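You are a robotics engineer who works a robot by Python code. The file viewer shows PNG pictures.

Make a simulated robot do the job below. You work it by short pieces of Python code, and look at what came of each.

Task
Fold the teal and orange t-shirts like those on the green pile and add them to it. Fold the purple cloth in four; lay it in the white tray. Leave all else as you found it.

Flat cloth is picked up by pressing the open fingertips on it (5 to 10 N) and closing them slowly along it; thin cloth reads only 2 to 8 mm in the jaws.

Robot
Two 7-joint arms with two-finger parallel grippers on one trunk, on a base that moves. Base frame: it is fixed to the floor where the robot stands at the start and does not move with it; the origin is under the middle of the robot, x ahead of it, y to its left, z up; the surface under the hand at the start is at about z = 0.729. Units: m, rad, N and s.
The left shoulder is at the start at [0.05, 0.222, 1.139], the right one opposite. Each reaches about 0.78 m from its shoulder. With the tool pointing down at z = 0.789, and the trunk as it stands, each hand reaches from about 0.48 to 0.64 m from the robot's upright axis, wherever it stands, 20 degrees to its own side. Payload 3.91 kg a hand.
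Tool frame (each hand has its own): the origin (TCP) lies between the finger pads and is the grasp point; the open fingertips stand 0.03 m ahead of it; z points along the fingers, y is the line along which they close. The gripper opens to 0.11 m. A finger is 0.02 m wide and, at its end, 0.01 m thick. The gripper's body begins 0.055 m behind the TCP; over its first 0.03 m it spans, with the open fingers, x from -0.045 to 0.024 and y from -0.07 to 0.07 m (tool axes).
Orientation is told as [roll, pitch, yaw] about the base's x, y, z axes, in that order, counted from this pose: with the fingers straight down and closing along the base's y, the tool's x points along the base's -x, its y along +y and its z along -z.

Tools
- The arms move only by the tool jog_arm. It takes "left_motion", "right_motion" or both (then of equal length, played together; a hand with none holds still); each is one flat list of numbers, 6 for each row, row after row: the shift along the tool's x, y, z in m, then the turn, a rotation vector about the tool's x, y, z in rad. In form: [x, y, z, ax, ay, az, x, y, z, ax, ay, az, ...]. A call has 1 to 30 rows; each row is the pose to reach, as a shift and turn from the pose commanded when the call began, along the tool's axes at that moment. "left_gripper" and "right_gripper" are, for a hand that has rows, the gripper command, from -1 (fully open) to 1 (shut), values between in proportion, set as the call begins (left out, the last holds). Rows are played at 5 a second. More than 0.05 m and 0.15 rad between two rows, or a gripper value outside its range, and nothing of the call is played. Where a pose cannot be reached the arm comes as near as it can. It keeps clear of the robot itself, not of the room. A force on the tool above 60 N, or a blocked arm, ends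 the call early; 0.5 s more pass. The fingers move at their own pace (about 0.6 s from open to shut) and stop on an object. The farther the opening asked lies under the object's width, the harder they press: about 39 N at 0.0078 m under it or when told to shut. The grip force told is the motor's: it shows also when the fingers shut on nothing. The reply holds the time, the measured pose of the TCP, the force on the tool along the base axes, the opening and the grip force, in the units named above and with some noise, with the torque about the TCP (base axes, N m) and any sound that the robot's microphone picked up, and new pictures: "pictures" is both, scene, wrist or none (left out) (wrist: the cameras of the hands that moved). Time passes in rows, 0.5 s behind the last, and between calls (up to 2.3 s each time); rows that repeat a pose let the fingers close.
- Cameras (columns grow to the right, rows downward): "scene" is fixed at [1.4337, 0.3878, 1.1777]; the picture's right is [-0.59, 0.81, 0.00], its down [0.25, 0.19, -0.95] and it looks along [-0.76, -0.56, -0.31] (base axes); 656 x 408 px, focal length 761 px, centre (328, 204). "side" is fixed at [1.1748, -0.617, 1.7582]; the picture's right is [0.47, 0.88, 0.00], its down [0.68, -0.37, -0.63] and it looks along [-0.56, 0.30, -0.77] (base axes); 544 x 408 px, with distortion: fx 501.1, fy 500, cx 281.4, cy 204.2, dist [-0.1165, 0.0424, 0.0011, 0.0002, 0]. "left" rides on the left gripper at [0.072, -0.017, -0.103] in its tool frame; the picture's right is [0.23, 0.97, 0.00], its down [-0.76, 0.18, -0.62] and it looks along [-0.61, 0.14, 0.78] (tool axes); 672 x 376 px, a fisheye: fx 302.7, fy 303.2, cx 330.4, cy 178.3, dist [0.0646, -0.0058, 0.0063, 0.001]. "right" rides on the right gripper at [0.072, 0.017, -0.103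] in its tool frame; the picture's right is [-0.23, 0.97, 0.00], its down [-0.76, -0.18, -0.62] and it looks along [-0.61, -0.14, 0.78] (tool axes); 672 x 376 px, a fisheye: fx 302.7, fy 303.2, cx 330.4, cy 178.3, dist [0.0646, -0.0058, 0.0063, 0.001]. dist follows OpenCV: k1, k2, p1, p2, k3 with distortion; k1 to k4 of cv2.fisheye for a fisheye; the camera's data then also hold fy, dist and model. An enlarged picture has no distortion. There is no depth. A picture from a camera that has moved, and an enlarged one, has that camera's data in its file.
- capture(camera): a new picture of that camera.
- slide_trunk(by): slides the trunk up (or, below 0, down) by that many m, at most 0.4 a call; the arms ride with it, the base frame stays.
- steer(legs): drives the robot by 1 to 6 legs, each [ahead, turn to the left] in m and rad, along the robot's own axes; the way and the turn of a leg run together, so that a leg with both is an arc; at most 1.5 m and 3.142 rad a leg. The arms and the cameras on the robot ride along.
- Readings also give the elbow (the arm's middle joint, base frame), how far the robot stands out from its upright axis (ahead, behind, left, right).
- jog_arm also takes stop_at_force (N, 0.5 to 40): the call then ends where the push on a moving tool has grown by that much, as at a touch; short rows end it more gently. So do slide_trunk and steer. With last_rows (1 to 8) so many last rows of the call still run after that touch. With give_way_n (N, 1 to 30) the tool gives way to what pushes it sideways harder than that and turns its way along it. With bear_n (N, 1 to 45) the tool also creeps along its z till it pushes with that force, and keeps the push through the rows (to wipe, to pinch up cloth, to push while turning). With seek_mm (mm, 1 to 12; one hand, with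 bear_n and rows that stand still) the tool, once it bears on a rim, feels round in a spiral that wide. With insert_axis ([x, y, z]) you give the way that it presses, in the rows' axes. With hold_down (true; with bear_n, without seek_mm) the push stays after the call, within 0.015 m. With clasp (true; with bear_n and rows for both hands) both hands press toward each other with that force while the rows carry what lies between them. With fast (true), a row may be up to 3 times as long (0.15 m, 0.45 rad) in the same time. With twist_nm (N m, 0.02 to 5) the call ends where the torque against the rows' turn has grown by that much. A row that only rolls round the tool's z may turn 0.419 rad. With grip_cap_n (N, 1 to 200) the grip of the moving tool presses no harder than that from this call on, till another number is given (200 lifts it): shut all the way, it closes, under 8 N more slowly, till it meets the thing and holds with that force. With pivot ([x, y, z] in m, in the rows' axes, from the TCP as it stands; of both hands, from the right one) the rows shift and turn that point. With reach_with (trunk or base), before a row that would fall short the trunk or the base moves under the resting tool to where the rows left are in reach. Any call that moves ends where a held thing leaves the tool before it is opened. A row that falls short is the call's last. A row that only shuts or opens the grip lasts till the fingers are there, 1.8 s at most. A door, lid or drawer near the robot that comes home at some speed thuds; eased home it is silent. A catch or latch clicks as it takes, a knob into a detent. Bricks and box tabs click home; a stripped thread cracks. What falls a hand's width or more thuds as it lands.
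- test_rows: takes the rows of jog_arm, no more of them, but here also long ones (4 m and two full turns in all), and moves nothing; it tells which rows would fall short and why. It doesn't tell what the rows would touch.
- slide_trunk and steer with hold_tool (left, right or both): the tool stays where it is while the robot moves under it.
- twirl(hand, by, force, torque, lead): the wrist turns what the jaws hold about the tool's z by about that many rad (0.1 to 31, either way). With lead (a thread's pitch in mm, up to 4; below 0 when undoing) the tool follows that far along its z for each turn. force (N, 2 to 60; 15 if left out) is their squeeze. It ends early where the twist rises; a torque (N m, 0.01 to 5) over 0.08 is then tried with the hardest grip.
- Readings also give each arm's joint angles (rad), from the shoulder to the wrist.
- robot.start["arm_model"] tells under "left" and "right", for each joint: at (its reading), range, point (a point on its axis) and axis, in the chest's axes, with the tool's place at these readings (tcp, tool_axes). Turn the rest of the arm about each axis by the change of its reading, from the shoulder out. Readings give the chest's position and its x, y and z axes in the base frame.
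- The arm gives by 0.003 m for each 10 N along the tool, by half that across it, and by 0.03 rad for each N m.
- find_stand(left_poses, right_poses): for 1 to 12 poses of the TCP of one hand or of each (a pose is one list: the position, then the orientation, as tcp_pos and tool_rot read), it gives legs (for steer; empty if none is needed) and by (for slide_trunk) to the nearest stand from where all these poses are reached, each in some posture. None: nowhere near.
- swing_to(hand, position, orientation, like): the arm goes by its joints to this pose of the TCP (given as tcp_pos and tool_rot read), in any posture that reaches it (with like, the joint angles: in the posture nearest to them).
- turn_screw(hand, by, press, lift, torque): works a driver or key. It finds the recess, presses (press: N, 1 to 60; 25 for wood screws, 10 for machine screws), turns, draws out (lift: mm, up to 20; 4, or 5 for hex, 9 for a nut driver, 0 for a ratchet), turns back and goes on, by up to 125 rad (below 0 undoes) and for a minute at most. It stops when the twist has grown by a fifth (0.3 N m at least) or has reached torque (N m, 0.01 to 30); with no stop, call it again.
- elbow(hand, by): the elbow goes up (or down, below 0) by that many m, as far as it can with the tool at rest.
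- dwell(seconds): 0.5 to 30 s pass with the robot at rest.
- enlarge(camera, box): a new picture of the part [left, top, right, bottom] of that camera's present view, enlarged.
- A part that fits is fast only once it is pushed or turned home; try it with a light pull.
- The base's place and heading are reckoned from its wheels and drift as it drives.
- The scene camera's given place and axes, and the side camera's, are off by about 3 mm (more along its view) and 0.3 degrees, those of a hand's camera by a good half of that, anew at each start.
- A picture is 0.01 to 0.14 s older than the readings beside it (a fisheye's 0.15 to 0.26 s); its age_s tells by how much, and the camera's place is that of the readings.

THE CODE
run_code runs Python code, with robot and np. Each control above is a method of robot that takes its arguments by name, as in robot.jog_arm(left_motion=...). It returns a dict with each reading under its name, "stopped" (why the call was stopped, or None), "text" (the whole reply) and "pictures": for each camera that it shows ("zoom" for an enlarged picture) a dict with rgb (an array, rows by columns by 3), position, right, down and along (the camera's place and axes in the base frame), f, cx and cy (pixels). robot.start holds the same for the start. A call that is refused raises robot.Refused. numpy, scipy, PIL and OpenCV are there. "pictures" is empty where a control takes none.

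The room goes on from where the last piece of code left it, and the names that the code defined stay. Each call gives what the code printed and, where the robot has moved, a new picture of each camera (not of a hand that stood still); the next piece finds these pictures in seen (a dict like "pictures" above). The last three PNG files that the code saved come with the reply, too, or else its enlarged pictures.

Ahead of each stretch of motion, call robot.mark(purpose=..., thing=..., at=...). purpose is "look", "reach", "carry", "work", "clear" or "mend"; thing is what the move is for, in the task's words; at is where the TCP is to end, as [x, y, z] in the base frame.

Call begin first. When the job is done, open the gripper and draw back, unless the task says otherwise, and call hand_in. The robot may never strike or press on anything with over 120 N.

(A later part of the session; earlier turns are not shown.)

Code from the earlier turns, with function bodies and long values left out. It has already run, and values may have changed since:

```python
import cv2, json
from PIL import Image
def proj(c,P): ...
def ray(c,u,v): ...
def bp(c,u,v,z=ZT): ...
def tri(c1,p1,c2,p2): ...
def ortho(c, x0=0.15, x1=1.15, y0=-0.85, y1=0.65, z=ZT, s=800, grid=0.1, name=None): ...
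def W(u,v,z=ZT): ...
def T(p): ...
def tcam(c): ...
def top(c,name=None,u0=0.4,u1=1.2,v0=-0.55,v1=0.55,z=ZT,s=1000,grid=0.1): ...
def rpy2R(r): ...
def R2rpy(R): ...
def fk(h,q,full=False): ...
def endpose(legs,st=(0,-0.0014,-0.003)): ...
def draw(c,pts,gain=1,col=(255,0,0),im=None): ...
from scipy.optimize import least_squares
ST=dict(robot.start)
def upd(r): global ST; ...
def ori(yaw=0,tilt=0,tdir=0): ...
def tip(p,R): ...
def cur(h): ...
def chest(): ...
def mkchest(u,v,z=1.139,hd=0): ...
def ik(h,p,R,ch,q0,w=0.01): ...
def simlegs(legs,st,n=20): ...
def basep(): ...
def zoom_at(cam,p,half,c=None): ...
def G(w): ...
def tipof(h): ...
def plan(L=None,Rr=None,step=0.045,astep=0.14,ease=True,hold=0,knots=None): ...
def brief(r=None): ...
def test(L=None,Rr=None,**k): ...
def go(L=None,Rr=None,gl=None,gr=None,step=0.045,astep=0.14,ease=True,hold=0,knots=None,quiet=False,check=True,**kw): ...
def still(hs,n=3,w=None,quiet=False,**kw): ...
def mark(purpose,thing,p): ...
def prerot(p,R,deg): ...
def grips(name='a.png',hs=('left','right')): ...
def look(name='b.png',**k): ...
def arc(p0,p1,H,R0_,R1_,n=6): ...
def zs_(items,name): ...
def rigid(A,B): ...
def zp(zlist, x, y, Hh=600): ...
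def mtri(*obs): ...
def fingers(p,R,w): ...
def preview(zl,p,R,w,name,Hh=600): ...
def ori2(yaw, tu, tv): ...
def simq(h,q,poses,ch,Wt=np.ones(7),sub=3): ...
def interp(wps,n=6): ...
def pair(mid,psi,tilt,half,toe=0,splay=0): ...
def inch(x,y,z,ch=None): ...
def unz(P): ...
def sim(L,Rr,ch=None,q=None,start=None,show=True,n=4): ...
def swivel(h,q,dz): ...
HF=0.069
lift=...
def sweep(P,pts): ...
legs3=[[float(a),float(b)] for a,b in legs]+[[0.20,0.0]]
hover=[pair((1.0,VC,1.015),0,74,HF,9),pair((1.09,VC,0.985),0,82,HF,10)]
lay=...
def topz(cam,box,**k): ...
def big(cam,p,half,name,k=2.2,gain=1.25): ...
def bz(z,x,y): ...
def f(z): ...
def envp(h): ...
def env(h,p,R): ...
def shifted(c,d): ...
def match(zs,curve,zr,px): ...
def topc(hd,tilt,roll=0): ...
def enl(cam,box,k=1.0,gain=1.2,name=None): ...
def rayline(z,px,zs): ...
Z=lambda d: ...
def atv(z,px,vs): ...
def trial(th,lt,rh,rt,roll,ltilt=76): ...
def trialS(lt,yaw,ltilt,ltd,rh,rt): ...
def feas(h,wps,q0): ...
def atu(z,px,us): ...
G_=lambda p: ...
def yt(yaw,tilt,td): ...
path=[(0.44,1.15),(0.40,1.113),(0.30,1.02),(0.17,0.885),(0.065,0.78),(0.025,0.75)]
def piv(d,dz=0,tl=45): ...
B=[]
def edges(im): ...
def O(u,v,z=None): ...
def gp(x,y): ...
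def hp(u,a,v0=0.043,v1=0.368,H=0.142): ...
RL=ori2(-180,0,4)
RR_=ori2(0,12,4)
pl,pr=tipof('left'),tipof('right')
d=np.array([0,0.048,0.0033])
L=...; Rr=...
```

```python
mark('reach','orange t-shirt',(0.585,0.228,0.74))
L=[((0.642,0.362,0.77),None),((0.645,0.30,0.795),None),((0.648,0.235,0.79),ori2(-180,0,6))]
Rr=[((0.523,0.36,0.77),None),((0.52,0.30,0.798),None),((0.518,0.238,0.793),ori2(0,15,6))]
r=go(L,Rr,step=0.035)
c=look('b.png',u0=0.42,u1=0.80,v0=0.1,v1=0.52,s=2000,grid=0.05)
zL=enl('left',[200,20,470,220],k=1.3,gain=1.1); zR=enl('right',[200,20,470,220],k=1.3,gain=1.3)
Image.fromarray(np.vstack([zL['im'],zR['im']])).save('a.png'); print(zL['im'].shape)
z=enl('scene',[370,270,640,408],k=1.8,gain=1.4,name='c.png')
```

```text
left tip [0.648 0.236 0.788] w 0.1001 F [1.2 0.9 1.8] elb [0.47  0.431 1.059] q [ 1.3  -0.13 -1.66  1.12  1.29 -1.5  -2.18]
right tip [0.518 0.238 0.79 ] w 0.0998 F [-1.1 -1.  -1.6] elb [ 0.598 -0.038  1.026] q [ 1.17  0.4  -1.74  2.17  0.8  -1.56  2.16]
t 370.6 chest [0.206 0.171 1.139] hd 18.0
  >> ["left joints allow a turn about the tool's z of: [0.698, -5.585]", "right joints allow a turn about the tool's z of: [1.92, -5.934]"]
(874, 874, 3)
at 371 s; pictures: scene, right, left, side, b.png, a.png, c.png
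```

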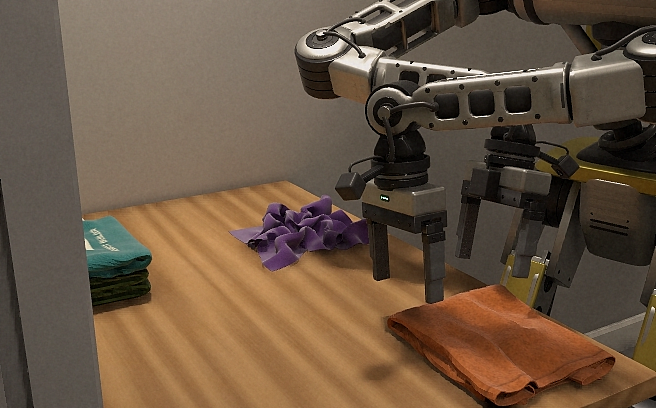

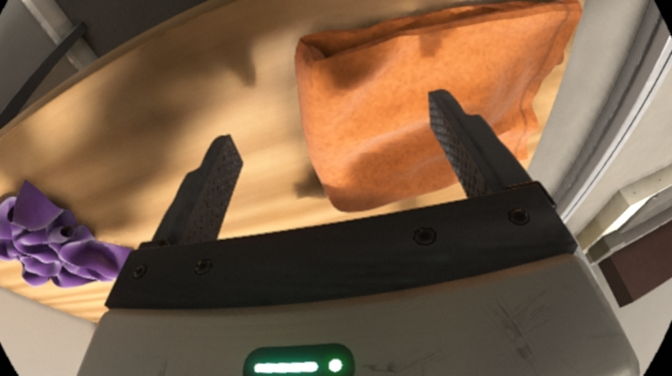

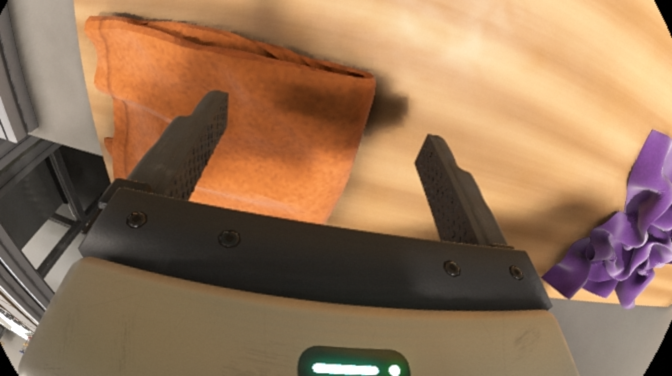

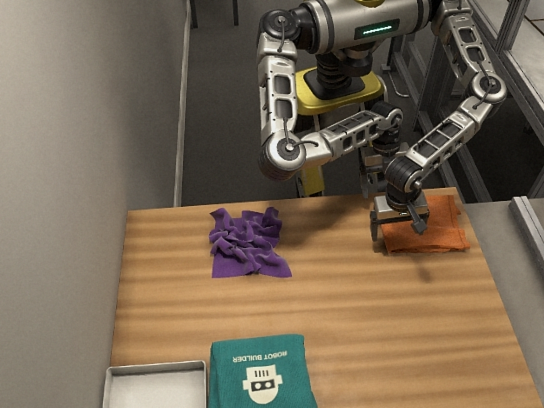

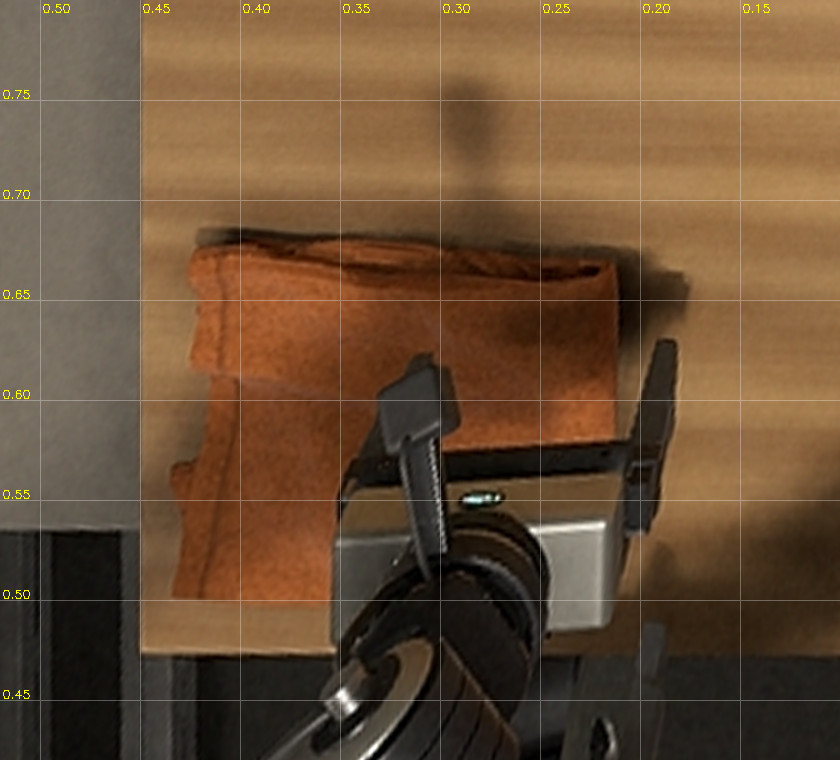

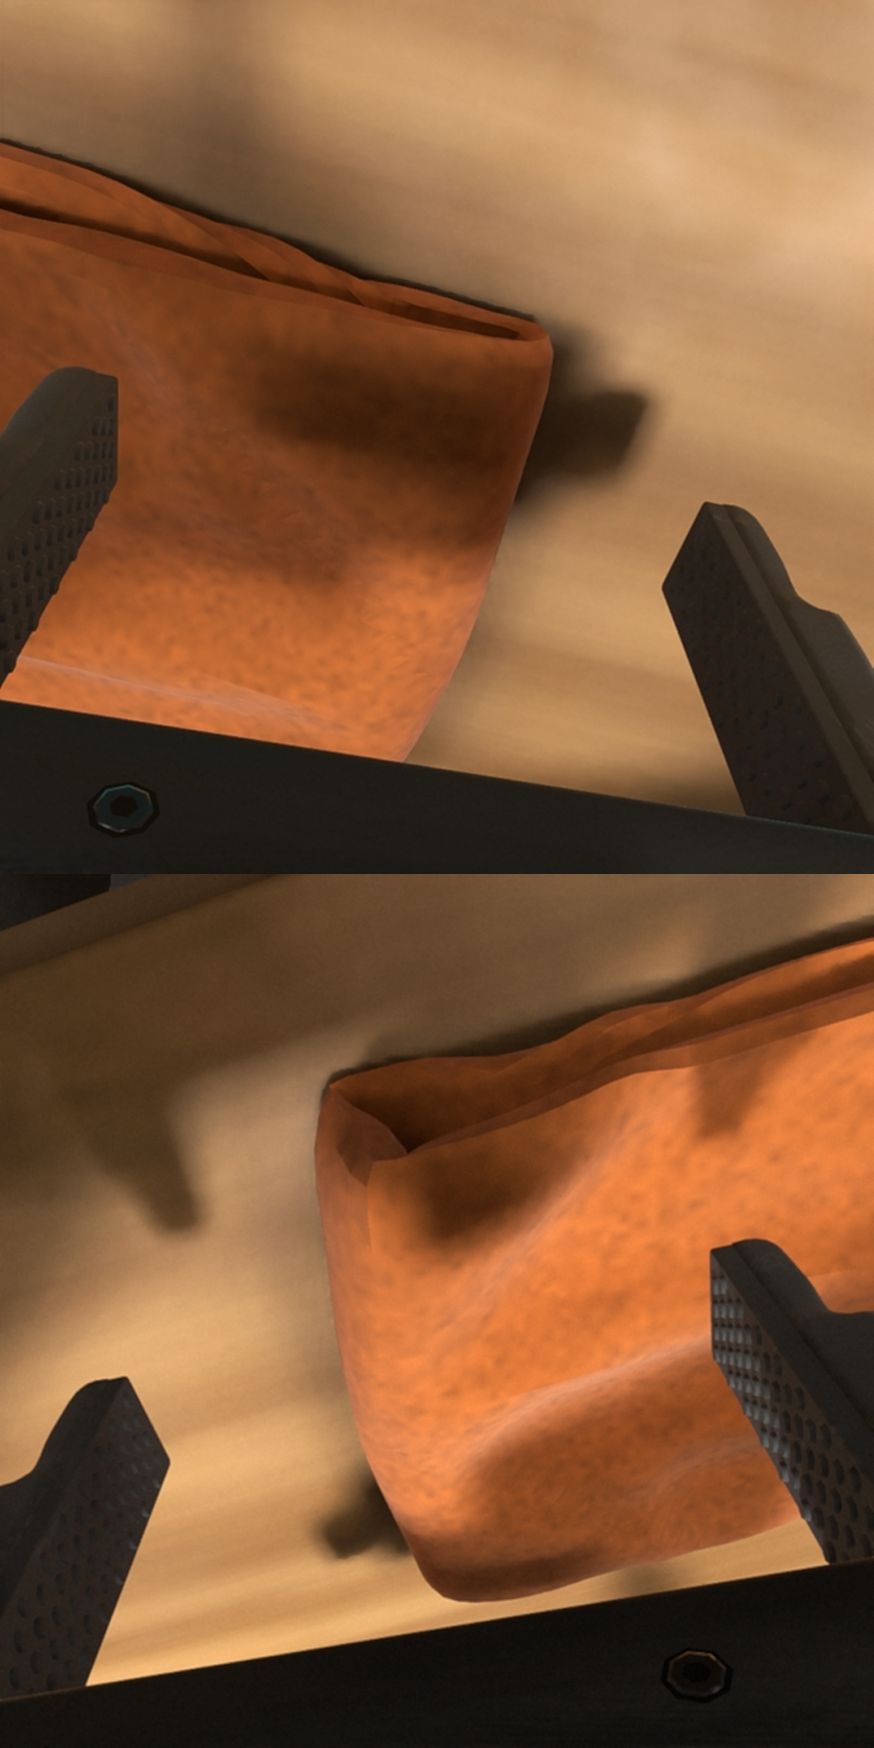

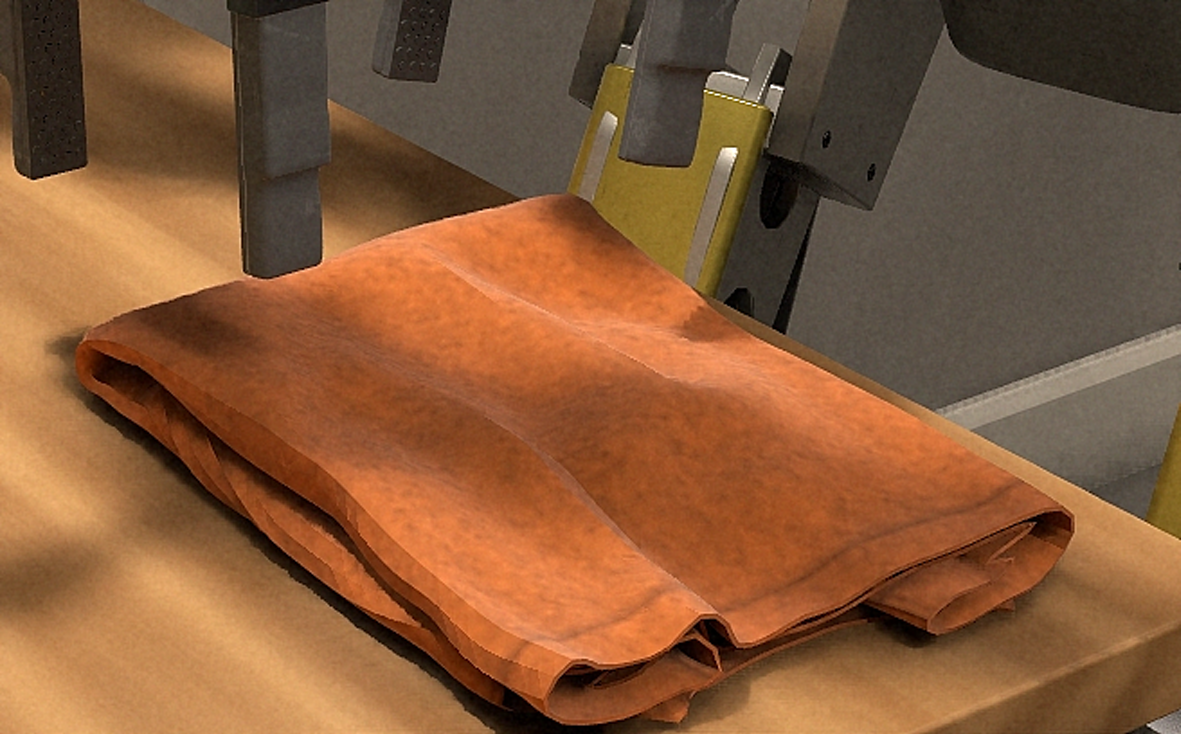

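```python
def pz(zm,x,y,zz):
    c,p=bz(zm,x,y); return T(bp(c,p[0],p[1],zz)).round(3)
for p in [(552,345),(535,322),(520,490),(490,590)]: print('L',p,pz(zL,*p,0.74))
for p in [(330,212),(316,280),(325,390),(350,520),(372,287),(430,715)]: print('R',p,pz(zR,*p,0.735),pz(zR,*p,0.745),pz(zR,*p,0.76))
print(mtri(bz(zR,372,287),bz(z,568,194)))
print('HF',HF,'lift',[(np.round(a[0][0],3),np.round(a[1][0],3)) for a in lift] if isinstance(lift,list) else lift)
print('B',B); print('lay',lay if not isinstance(lay,list) else len(lay)); print('legs3',legs3,'hover',hover if not isinstance(hover,(list,tuple)) else len(hover)); print('path',path)
```

```text
L (552, 345) [0.662 0.217 0.74 ]
L (535, 322) [0.665 0.222 0.74 ]
L (520, 490) [0.627 0.214 0.74 ]
L (490, 590) [0.597 0.213 0.74 ]
R (330, 212) [0.493 0.236 0.735] [0.489 0.237 0.745] [0.482 0.238 0.76 ]
R (316, 280) [0.506 0.229 0.735] [0.5   0.23  0.745] [0.492 0.232 0.76 ]
R (325, 390) [0.532 0.223 0.735] [0.525 0.224 0.745] [0.514 0.226 0.76 ]
R (350, 520) [0.574 0.216 0.735] [0.564 0.218 0.745] [0.55 0.22 0.76]
R (372, 287) [0.511 0.24  0.735] [0.505 0.24  0.745] [0.497 0.241 0.76 ]
R (430, 715) [0.679 0.215 0.735] [0.663 0.217 0.745] [0.639 0.219 0.76 ]
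(array([0.5  , 0.237, 0.759]), [0.0041, 0.0041])
HF 0.069 lift [(array([0.656, 0.206, 0.8  ]), array([0.518, 0.214, 0.8  ])), (array([0.669, 0.246, 0.9  ]), array([0.531, 0.234, 0.9  ])), (array([0.693, 0.294, 0.97 ]), array([0.587, 0.206, 0.97 ])), (array([0.722, 0.333, 1.   ]), array([0.698, 0.197, 1.   ])), (array([0.799, 0.364, 1.02 ]), array([0.843, 0.233, 1.02 ]))]
B [array([0.427, 0.295]), array([0.477, 0.221]), array([0.514, 0.23 ])]
lay 4
legs3 [[-0.17283794650670536, 0.72], [-0.23045059534227383, -1.0471897402027128], [0.2, 0.0]] hover 2
path [(0.44, 1.15), (0.4, 1.113), (0.3, 1.02), (0.17, 0.885), (0.065, 0.78), (0.025, 0.75)]
at 371 s; pictures: none, as the robot has not moved
```

```python
def desc(pp):
    (pl,Rl),(pr,Rr)=pp; m=(np.array(pl)+pr)/2; d=np.array(pl)-pr
    s='mid %s half %.3f psi %.0f'%(m.round(3),np.linalg.norm(d)/2,np.degrees(np.arctan2(d[1],d[0]))-90)
    for R in (Rl,Rr):
        zt=R[:,2]; s+=' | tilt %.0f dir %.0f x %s'%(np.degrees(np.arccos(-zt[2])),np.degrees(np.arctan2(zt[1],zt[0])),R[:,0].round(2))
    print(s)
for a in lift: desc(a)
print('lay')
for a in lay: 
    try: desc(a)
    except Exception as e: print(a)
print('hover')
try: desc(hover)
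except Exception as e: print(hover)
```

```text
mid [0.587 0.21  0.8  ] half 0.069 psi -93 | tilt 0 dir 0 x [ 1.   -0.05  0.  ] | tilt 0 dir 0 x [-1.    0.05  0.  ]
code176:5: RuntimeWarning: invalid value encountered in arccos
  zt=R[:,2]; s+=' | tilt %.0f dir %.0f x %s'%(np.degrees(np.arccos(-zt[2])),np.degrees(np.arctan2(zt[1],zt[0])),R[:,0].round(2))
mid [0.6  0.24 0.9 ] half 0.069 psi -85 | tilt nan dir 0 x [1.   0.09 0.  ] | tilt nan dir 0 x [-1.   -0.09  0.  ]
mid [0.64 0.25 0.97] half 0.069 psi -50 | tilt 10 dir -67 x [ 0.76  0.64 -0.05] | tilt 10 dir -33 x [-0.76 -0.64 -0.05]
mid [0.71  0.265 1.   ] half 0.069 psi -10 | tilt 30 dir -17 x [ 0.24  0.97 -0.03] | tilt 30 dir -3 x [-0.1  -0.99 -0.03]
mid [0.821 0.299 1.02 ] half 0.069 psi 19 | tilt 66 dir 11 x [-0.19  0.98 -0.  ] | tilt 66 dir 27 x [ 0.45 -0.89  0.  ]
lay
mid [ 1.085 -0.114  0.955] half 0.069 psi 0 | tilt 80 dir -10 x [ 0.17  0.98 -0.  ] | tilt 80 dir 10 x [ 0.17 -0.98 -0.  ]
mid [ 1.    -0.114  0.868] half 0.069 psi 0 | tilt 72 dir -9 x [ 0.16  0.99 -0.  ] | tilt 72 dir 9 x [ 0.16 -0.99 -0.  ]
mid [ 0.94  -0.114  0.812] half 0.069 psi 0 | tilt 67 dir -8 x [ 0.14  0.99 -0.  ] | tilt 67 dir 8 x [ 0.14 -0.99 -0.  ]
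mid [ 0.912 -0.114  0.787] half 0.069 psi 0 | tilt 65 dir -8 x [ 0.14  0.99 -0.  ] | tilt 65 dir 8 x [ 0.14 -0.99 -0.  ]
hover
[((array([ 1.   , -0.045,  1.015]), array([[ 0.156,  0.272,  0.949],
       [ 0.988, -0.043, -0.15 ],
       [-0.   ,  0.961, -0.276]])), (array([ 1.   , -0.183,  1.015]), array([[ 0.156, -0.272,  0.949],
       [-0.988, -0.043,  0.15 ],
       [-0.   , -0.961, -0.276]]))), ((array([ 1.09 , -0.045,  0.985]), array([[ 0.174,  0.137,  0.975],
       [ 0.985, -0.024, -0.172],
       [-0.   ,  0.99 , -0.139]])), (array([ 1.09 , -0.183,  0.985]), array([[ 0.174, -0.137,  0.975],
       [-0.985, -0.024,  0.172],
       [-0.   , -0.99 , -0.139]])))]
at 371 s; pictures: none, as the robot has not moved
```

```python
RL=ori2(-180,0,6);RR_=ori2(-4,12,6)
mark('reach','orange t-shirt',(0.58,0.236,0.735))
L=[((0.648,0.231,0.765),RL),((0.648,0.231,0.738),RL)]
Rr=[((0.512,0.239,0.77),RR_),((0.513,0.240,0.738),RR_)]
print(fingers(Rr[-1][0],RR_,0.04).round(3))
```

```text
[[[0.521 0.219 0.738]
  [0.502 0.221 0.734]
  [0.501 0.211 0.732]
  [0.521 0.209 0.736]]

 [[0.524 0.259 0.742]
  [0.505 0.261 0.738]
  [0.505 0.271 0.74 ]
  [0.525 0.269 0.744]]]
at 371 s; pictures: none, as the robot has not moved
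```

```python
r=go(L,Rr,gl=0.04,gr=0.04,step=0.02)
r=still(('left','right'),n=4,bear_n=8)
grips('a.png')
z=enl('scene',[350,250,560,380],k=1.5,gain=1.4,name='b.png')
```

```text
left tip [0.648 0.231 0.738] w 0.0471 F [0.  0.7 1. ] elb [0.463 0.416 1.032] q [ 1.21 -0.17 -1.7   1.    1.23 -1.4  -2.22]
right tip [0.514 0.241 0.738] w 0.0459 F [-1.5 -1.3 -0.1] elb [ 0.587 -0.041  1.001] q [ 1.08  0.4  -1.79  2.05  0.73 -1.45  2.17]
t 372.0 chest [0.206 0.171 1.139] hd 18.0
  >> ["left joints allow a turn about the tool's z of: [0.698, -5.585]", "right joints allow a turn about the tool's z of: [1.745, -5.76]"]
left tip [0.649 0.231 0.735] w 0.0406 F [-1.2  0.9  7.2] elb [0.462 0.413 1.031] q [ 1.2  -0.18 -1.71  0.99  1.23 -1.4  -2.22]
right tip [0.514 0.242 0.735] w 0.04 F [-2.2 -2.1  7. ] elb [ 0.586 -0.042  0.999] q [ 1.07  0.4  -1.8   2.04  0.72 -1.44  2.17]
t 373.1 chest [0.205 0.171 1.139] hd 18.0
  >> ["left joints allow a turn about the tool's z of: [0.698, -5.585]", "right joints allow a turn about the tool's z of: [1.745, -5.76]"]
at 373 s; pictures: scene, right, left, side, a.png, b.png
```

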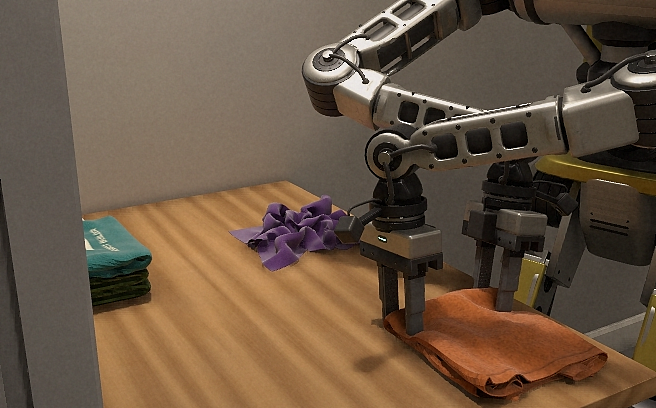

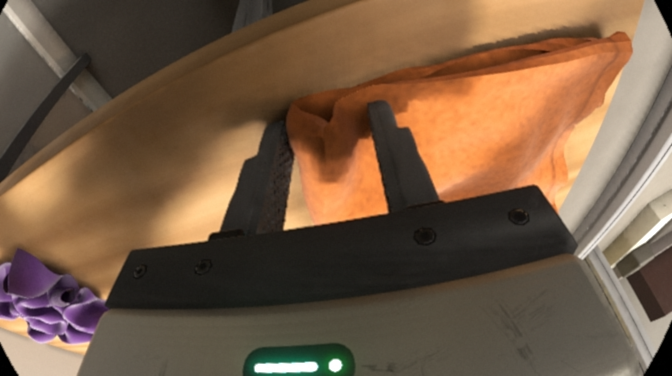

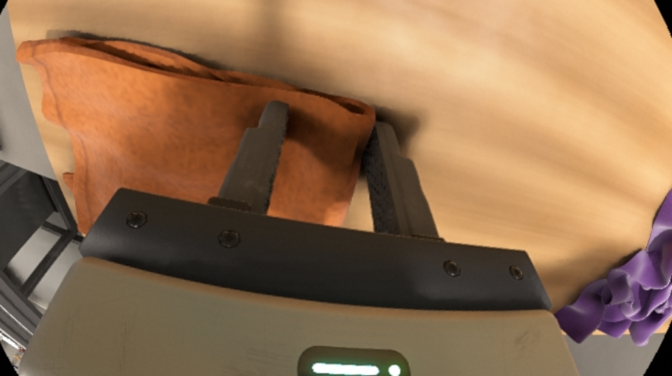

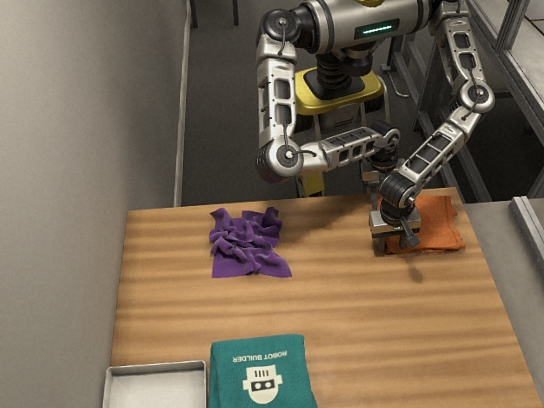

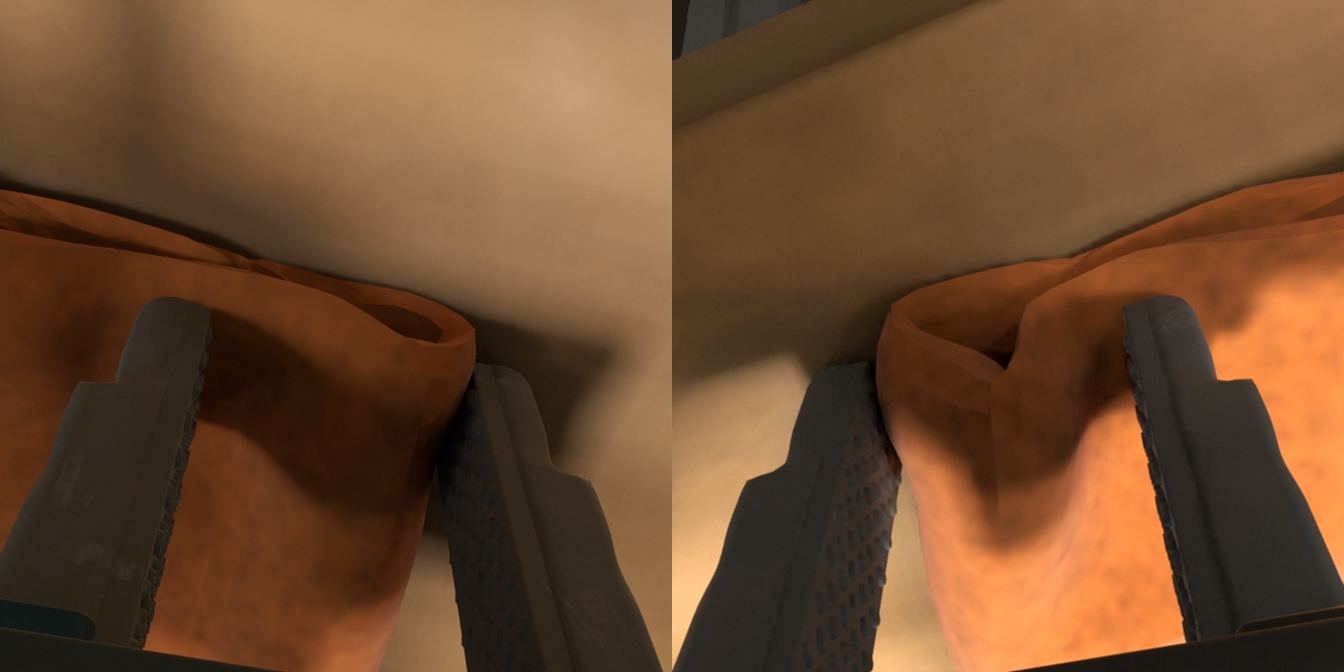

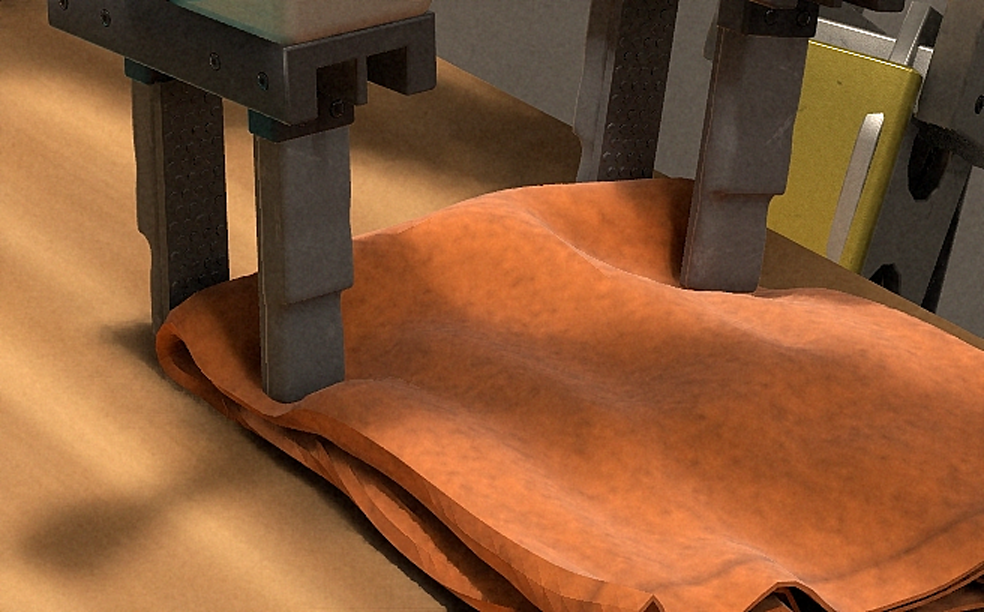

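```python
pl,pr=tipof('left'),tipof('right')
d=np.array([0,0.014,0.0005])
r=go([(pl+d,None)],[(pr+d+[0.001,0,0],None)],gl=0,gr=0,step=0.005,ease=False,hold=2,bear_n=8,grip_cap_n=35)
grips('a.png')
z=enl('scene',[350,250,640,408],k=1.5,gain=1.4,name='b.png')
```

```text
left tip [0.648 0.243 0.737] w 0.0112 F [-0.3 -1.8  7.9] elb [0.461 0.429 1.031] q [ 1.21 -0.12 -1.7   1.04  1.23 -1.4  -2.23]
right tip [0.515 0.255 0.738] w 0.009 F [ 0.8 -3.1  8.7] elb [ 0.586 -0.028  0.998] q [ 1.07  0.35 -1.78  2.    0.74 -1.45  2.15]
t 374.5 chest [0.205 0.171 1.138] hd 18.0
  >> ["left joints allow a turn about the tool's z of: [0.698, -5.585]", "right joints allow a turn about the tool's z of: [1.745, -5.76]"]
at 374 s; pictures: scene, right, left, side, a.png, b.png
```

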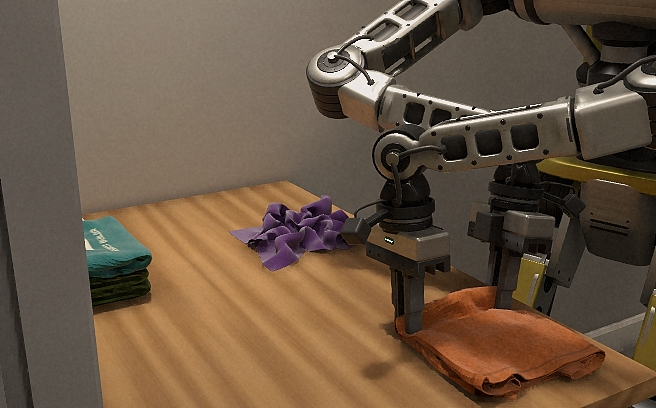

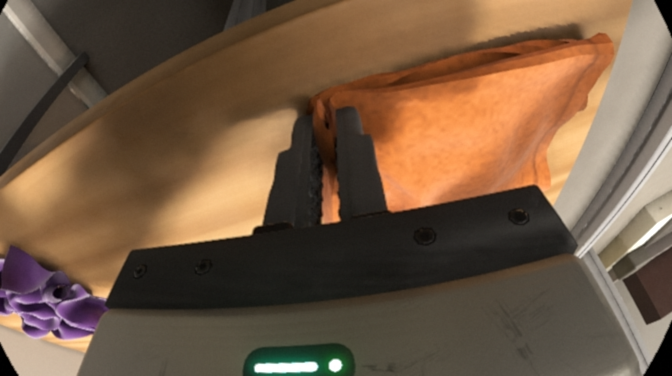

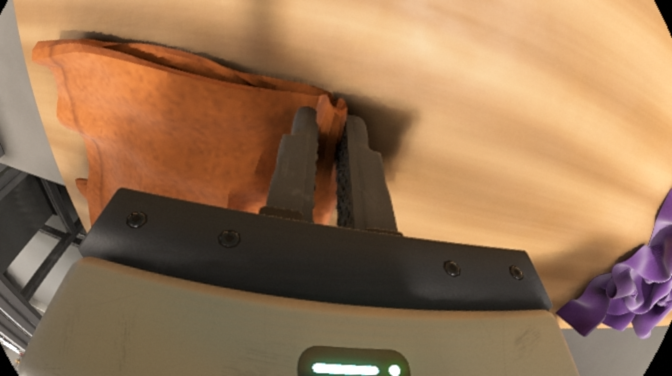

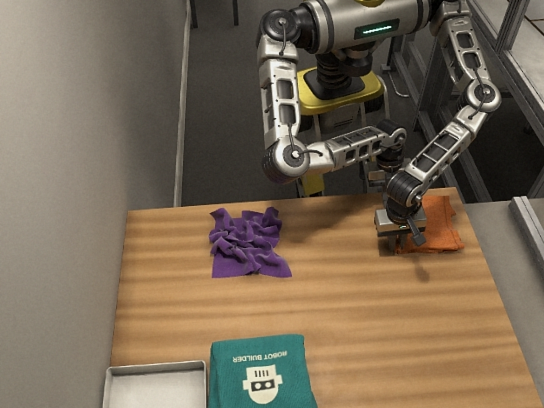

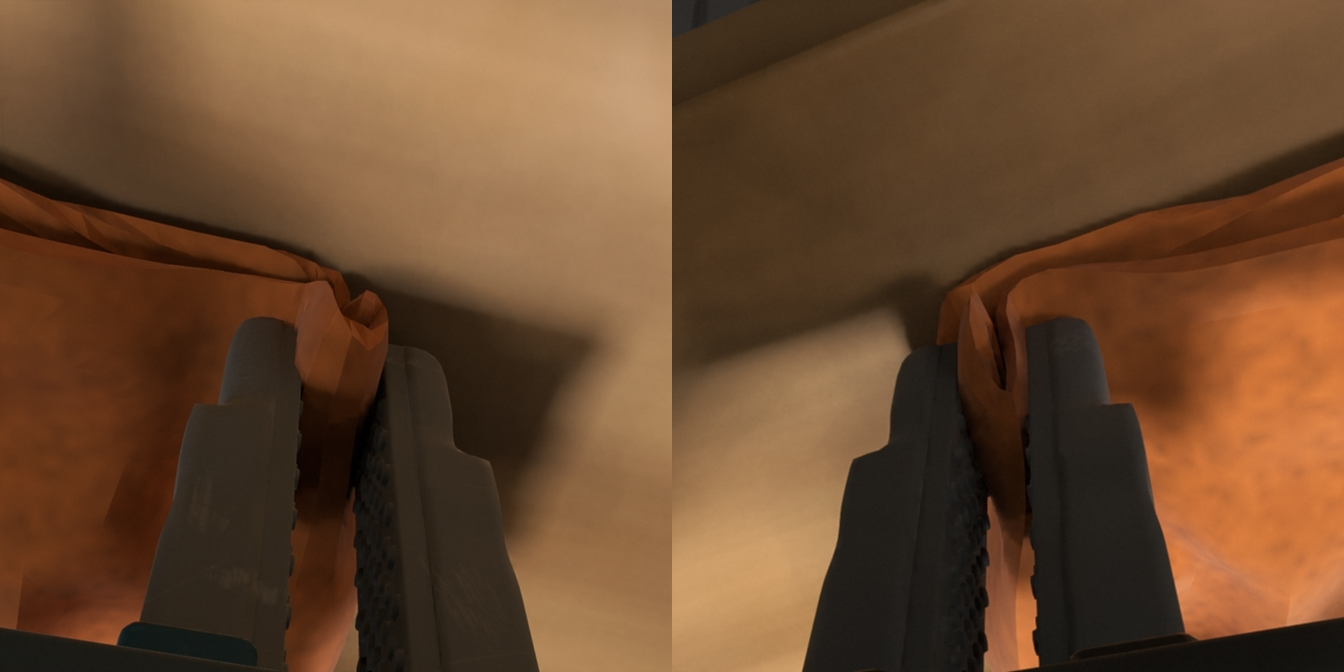

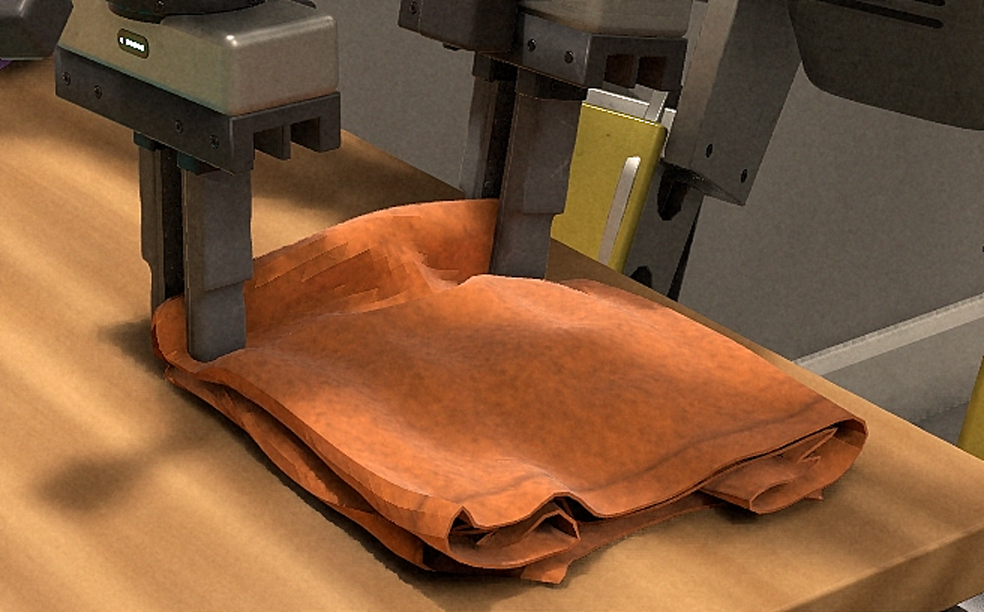

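```python
HF=0.068
lift=[pair((0.583,0.25,0.80),-94,0,HF),pair((0.60,0.27,0.90),-85,0,HF),pair((0.64,0.265,0.97),-50,10,HF,splay=3),pair((0.71,0.27,1.0),-10,30,HF,toe=7),pair((0.821,0.294,1.04),18,66,HF,toe=8)]
for a in lift: desc(a)
L=[a[0] for a in lift];Rr=[a[1] for a in lift]
# keep the near hand's lean at first
Rr[0]=(Rr[0][0],ori2(-4,8,2)); Rr[1]=(Rr[1][0],Z(5)@ori2(0,4,0))
test(L,Rr); res=sim(L,Rr)
```

```text
mid [0.583 0.25  0.8  ] half 0.068 psi -94 | tilt 0 dir 0 x [ 1.   -0.07  0.  ] | tilt 0 dir 0 x [-1.    0.07  0.  ]
mid [0.6  0.27 0.9 ] half 0.068 psi -85 | tilt nan dir 0 x [1.   0.09 0.  ] | tilt nan dir 0 x [-1.   -0.09  0.  ]
mid [0.64  0.265 0.97 ] half 0.068 psi -50 | tilt 10 dir -67 x [ 0.76  0.64 -0.05] | tilt 10 dir -33 x [-0.76 -0.64 -0.05]
mid [0.71 0.27 1.  ] half 0.068 psi -10 | tilt 30 dir -17 x [ 0.29  0.96 -0.  ] | tilt 30 dir -3 x [-0.05 -1.   -0.  ]
mid [0.821 0.294 1.04 ] half 0.068 psi 18 | tilt 66 dir 10 x [-0.17  0.98 -0.  ] | tilt 66 dir 26 x [ 0.44 -0.9   0.  ]
{'left': 22, 'right': 22} every row is in reach
left elbow v 0.438..0.576 zmin 1.039 err 0.0000 0.000 end q [ 1.4   0.31 -1.39  1.66  0.34 -1.28 -0.3 ] elb [0.433 0.555 1.092]
right elbow v -0.140..-0.007 zmin 1.006 err 0.0000 0.000 end q [ 1.61  0.78 -1.65  1.88  0.48 -0.99 -0.22] elb [ 0.597 -0.14   1.145]
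at 374 s; pictures: scene, side
```

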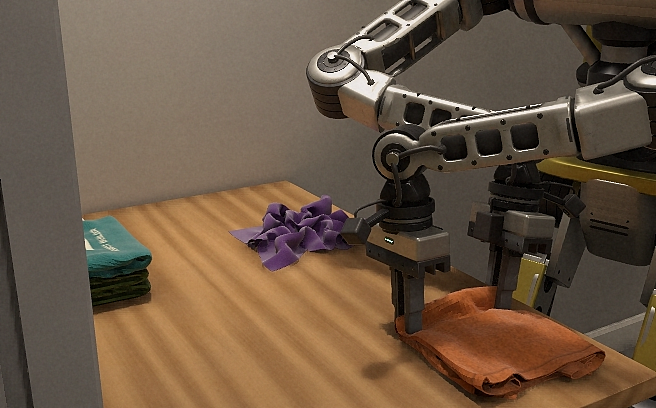

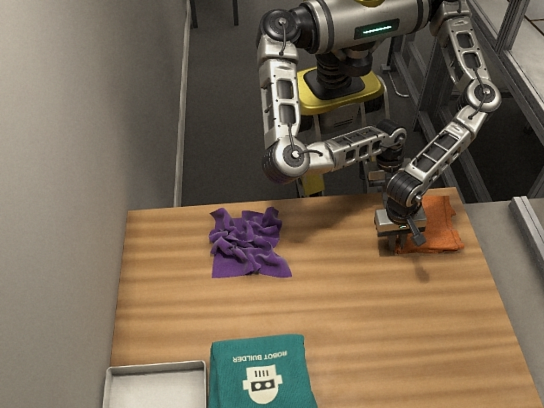

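```python
mark('carry','orange t-shirt',(0.905,-0.11,0.82))
r=go(L,Rr,step=0.04,astep=0.13)
z=enl('scene',[200,20,656,380],k=1.5,gain=1.3,name='b.png')
```

```text
left tip [0.8   0.36  1.036] w 0.0077 F [-0.1  0.1  1.3] elb [0.434 0.554 1.089] q [ 1.39  0.31 -1.39  1.66  0.33 -1.29 -0.3 ]
right tip [0.842 0.229 1.035] w 0.0074 F [-1.9 -1.5 -1.8] elb [ 0.598 -0.138  1.16 ] q [ 1.68  0.77 -1.75  1.88  0.48 -0.97 -0.15]
t 379.7 chest [0.206 0.171 1.139] hd 18.0
  >> ["left joints allow a turn about the tool's z of: [3.665, -3.491]", "right joints allow a turn about the tool's z of: [4.712, -3.491]"]
at 380 s; pictures: scene, right, left, side, b.png
```

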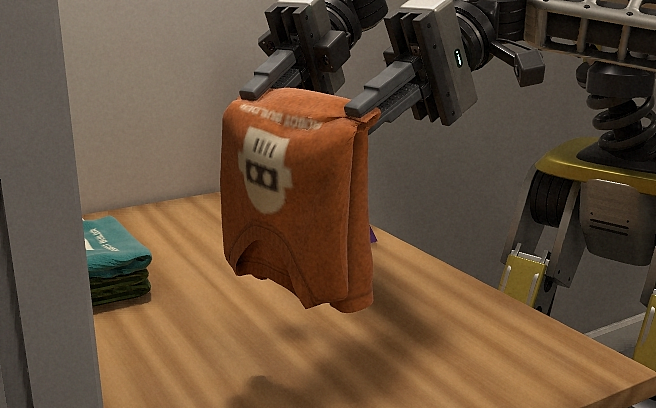

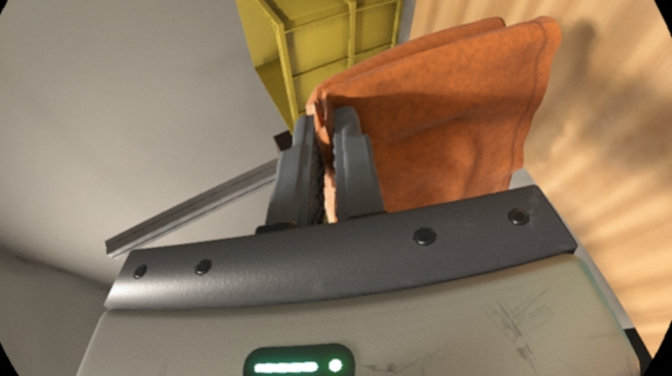

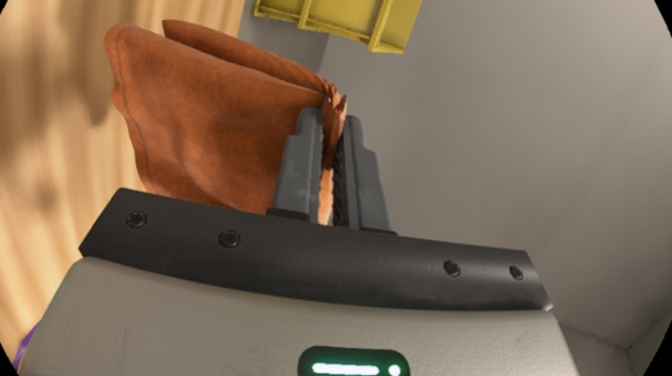

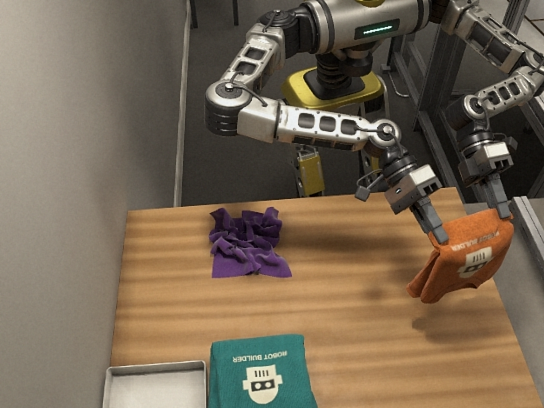

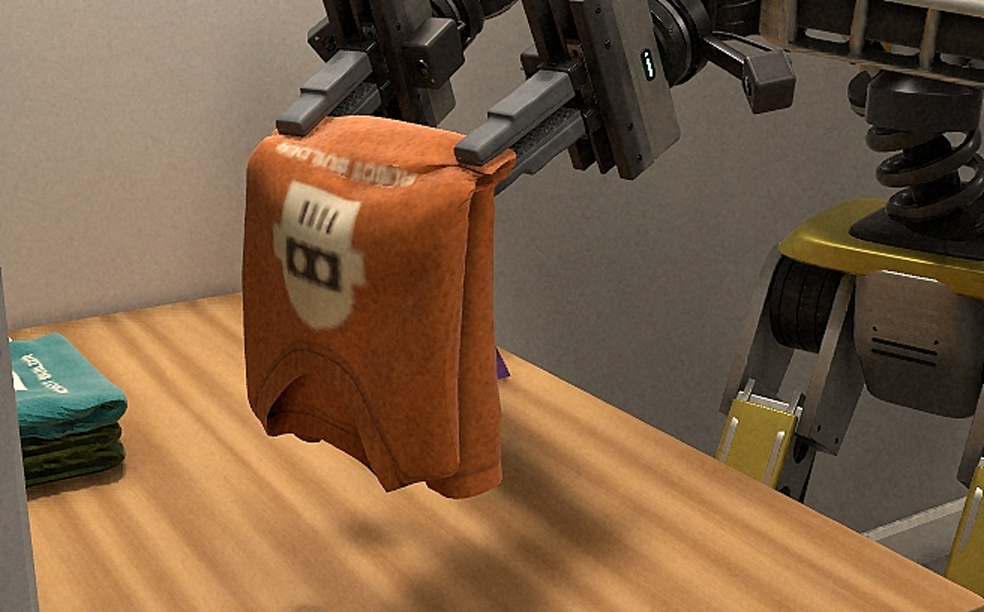

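```python
zs=enl('side',[380,170,544,330],k=1.5,gain=1.3,name='a.png'); print(zs['im'].shape)
b=basep(); print('odo',b)
tr0=np.array([b[0]+0.025*b[1],b[1]-0.025*(b[0]-0.28),b[2]-0.025]); print('true',tr0)
def solve(st,goal,a1=0.72):
    def f(x):
        P=simlegs([[x[0],a1],[x[1],goal[2]-st[2]-a1],[x[2],0]],st); 
        return [P[-1,0]-goal[0],P[-1,1]-goal[1],0.01*(x[0]/x[1]-0.75)]
    x=least_squares(f,[-0.17,-0.23,0.39]).x
    return [[float(x[0]),a1],[float(x[1]),float(goal[2]-st[2]-a1)],[float(x[2]),0.]]
lg=solve(tr0,(0.295,-0.068,0)); print(lg)
P=simlegs(lg,tr0); print(P[::5].round(3))
q2=swivel('right',ST['right_joint angles'],-0.27); ch=chest(); eR=ch[0]+ch[1]@fk('right',q2,True)[2][3]; print('elbow after',eR,q2.round(2))
sweep(P,{'lelb':T(ST['left_elbow']),'relb':eR,'ltip':tipof('left'),'rtip':tipof('right')})
```

```text
(615, 816, 3)
odo (np.float64(0.20609740659440265), np.float64(0.1724961129853698), np.float64(0.3141897402027128))
true [0.21  0.174 0.289]
[[-0.2004067289451509, 0.72], [-0.2672084318643027, -1.0091897402027128], [0.46494115806434383, 0.0]]
[[ 0.21   0.174  0.289]
 [ 0.164  0.156  0.469]
 [ 0.122  0.129  0.649]
 [ 0.085  0.096  0.829]
 [ 0.054  0.056  1.009]
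 [ 0.012  0.004  0.757]
 [-0.042 -0.035  0.505]
 [-0.104 -0.06   0.252]
 [-0.17  -0.068  0.   ]
 [-0.054 -0.068  0.   ]
 [ 0.063 -0.068  0.   ]
 [ 0.179 -0.068  0.   ]
 [ 0.295 -0.068  0.   ]]
elbow after [0.495 0.053 0.908] [ 0.61 -0.06 -0.13  1.88  0.01 -1.35 -1.55]
lelb vmax 0.570 at u 0.28; vmin 0.226 at u 0.17 z 1.09
relb vmax 0.149 at u 0.35; vmin -0.270 at u 0.07 z 0.91
ltip vmax 0.581 at u 0.39; vmin -0.073 at u 0.45 z 1.04
rtip vmax 0.507 at u 0.51; vmin -0.211 at u 0.45 z 1.03
at 382 s; pictures: a.png
```

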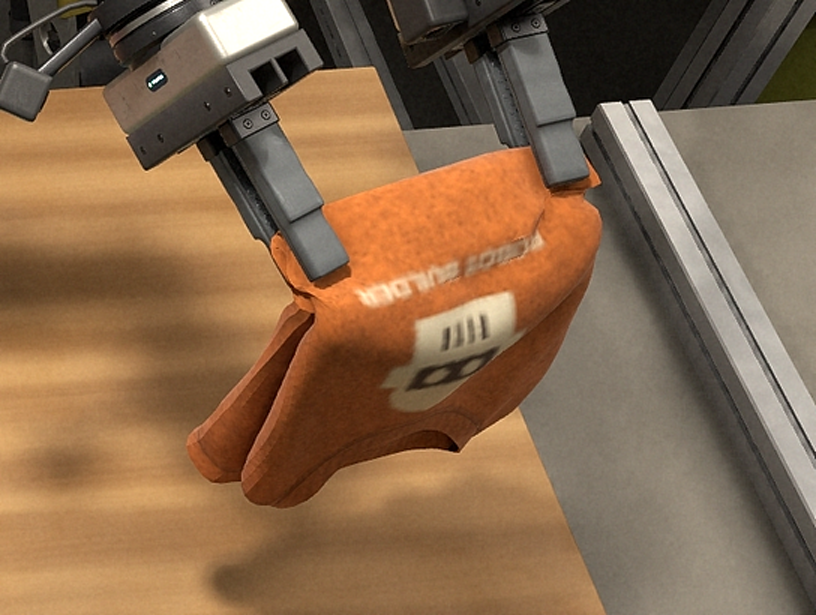

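```python
z=enl('scene',[220,60,400,150],k=1.5,gain=1.5)
zs=enl('side',[420,195,520,260],k=1.5,gain=1.4)
ims=[]
for zz in (z,zs):
    im=zz['im'].copy()
    for h in ('left','right'):
        p,R=cur(h); F=fingers(tipof(h),R,ST[h+'_width'])
        for col,fn in (((0,255,0),lambda q:q),((255,0,0),lambda q:np.array([q[0]+0.025*q[1],q[1]-0.025*(q[0]-0.28),q[2]]))):
            for f_ in F:
                px=np.array([proj(zz,W(*fn(q))) for q in f_]).reshape(4,-1)[:,:2]; px=(px+0.5)*zz['k']-0.5
                cv2.polylines(im,[px.astype(np.int32)],True,col,1)
    ims.append(im)
Image.fromarray(ims[0]).save('a.png');Image.fromarray(ims[1]).save('b.png')
```

```text
at 382 s; pictures: a.png, b.png
```

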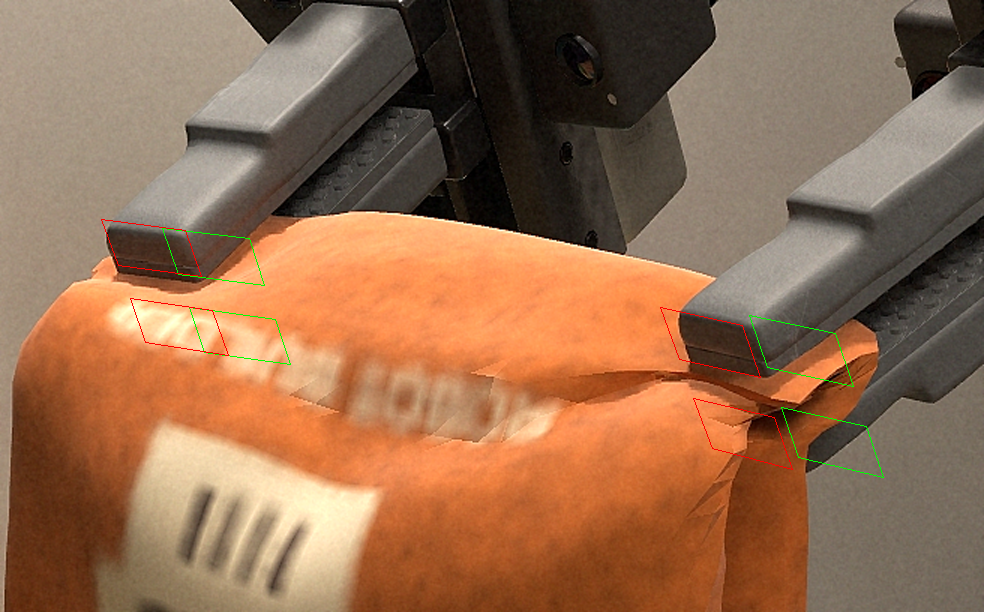

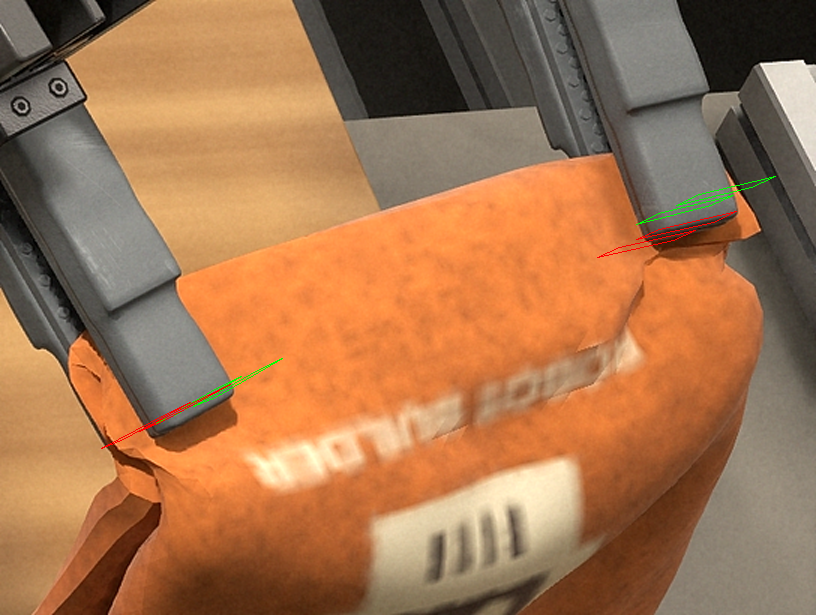

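```python
lg=solve(tr0,(0.295,-0.062,0),a1=0.76); print(lg)
P=simlegs(lg,tr0); sweep(P,{'lelb':T(ST['left_elbow']),'relb':eR,'ltip':tipof('left'),'rtip':tipof('right')}); print(P[40])
r=upd(robot.elbow(hand='right',by=-0.262)); brief(r)
r=upd(robot.steer(legs=lg[:2])); brief(r)
```

```text
[[-0.19010270193129153, 0.76], [-0.2534700437206038, -1.0491897402027128], [0.4396228593675225, 0.0]]
lelb vmax 0.573 at u 0.28; vmin 0.232 at u 0.19 z 1.09
relb vmax 0.165 at u 0.36; vmin -0.264 at u 0.09 z 0.91
ltip vmax 0.597 at u 0.38; vmin -0.067 at u 0.48 z 1.04
rtip vmax 0.528 at u 0.50; vmin -0.205 at u 0.48 z 1.03
[-0.145 -0.062  0.   ]
left tip [0.8   0.36  1.036] w 0.0077 F [-0.1  0.1  0.2] elb [0.433 0.555 1.089] q [ 1.38  0.31 -1.39  1.66  0.32 -1.28 -0.3 ]
right tip [0.843 0.229 1.035] w 0.0074 F [-1.2 -2.  -1.7] elb [0.52  0.004 0.916] q [ 0.66  0.13 -0.28  1.88  0.1  -1.34 -1.34]
t 384.2 chest [0.206 0.171 1.139] hd 18.0
left tip [ 0.491 -0.036  1.035] w 0.0074 F [ 1.6  0.2 -0.4] elb [0.185 0.245 1.088] q [ 1.38  0.31 -1.39  1.66  0.32 -1.28 -0.3 ]
right tip [ 0.499 -0.174  1.035] w 0.0071 F [-3.  -1.7 -1.3] elb [ 0.13  -0.311  0.917] q [ 0.66  0.14 -0.29  1.88  0.1  -1.34 -1.34]
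t 389.4 chest [-0.131 -0.07   1.139] hd 3.4
at 389 s; pictures: scene, right, left, side
```

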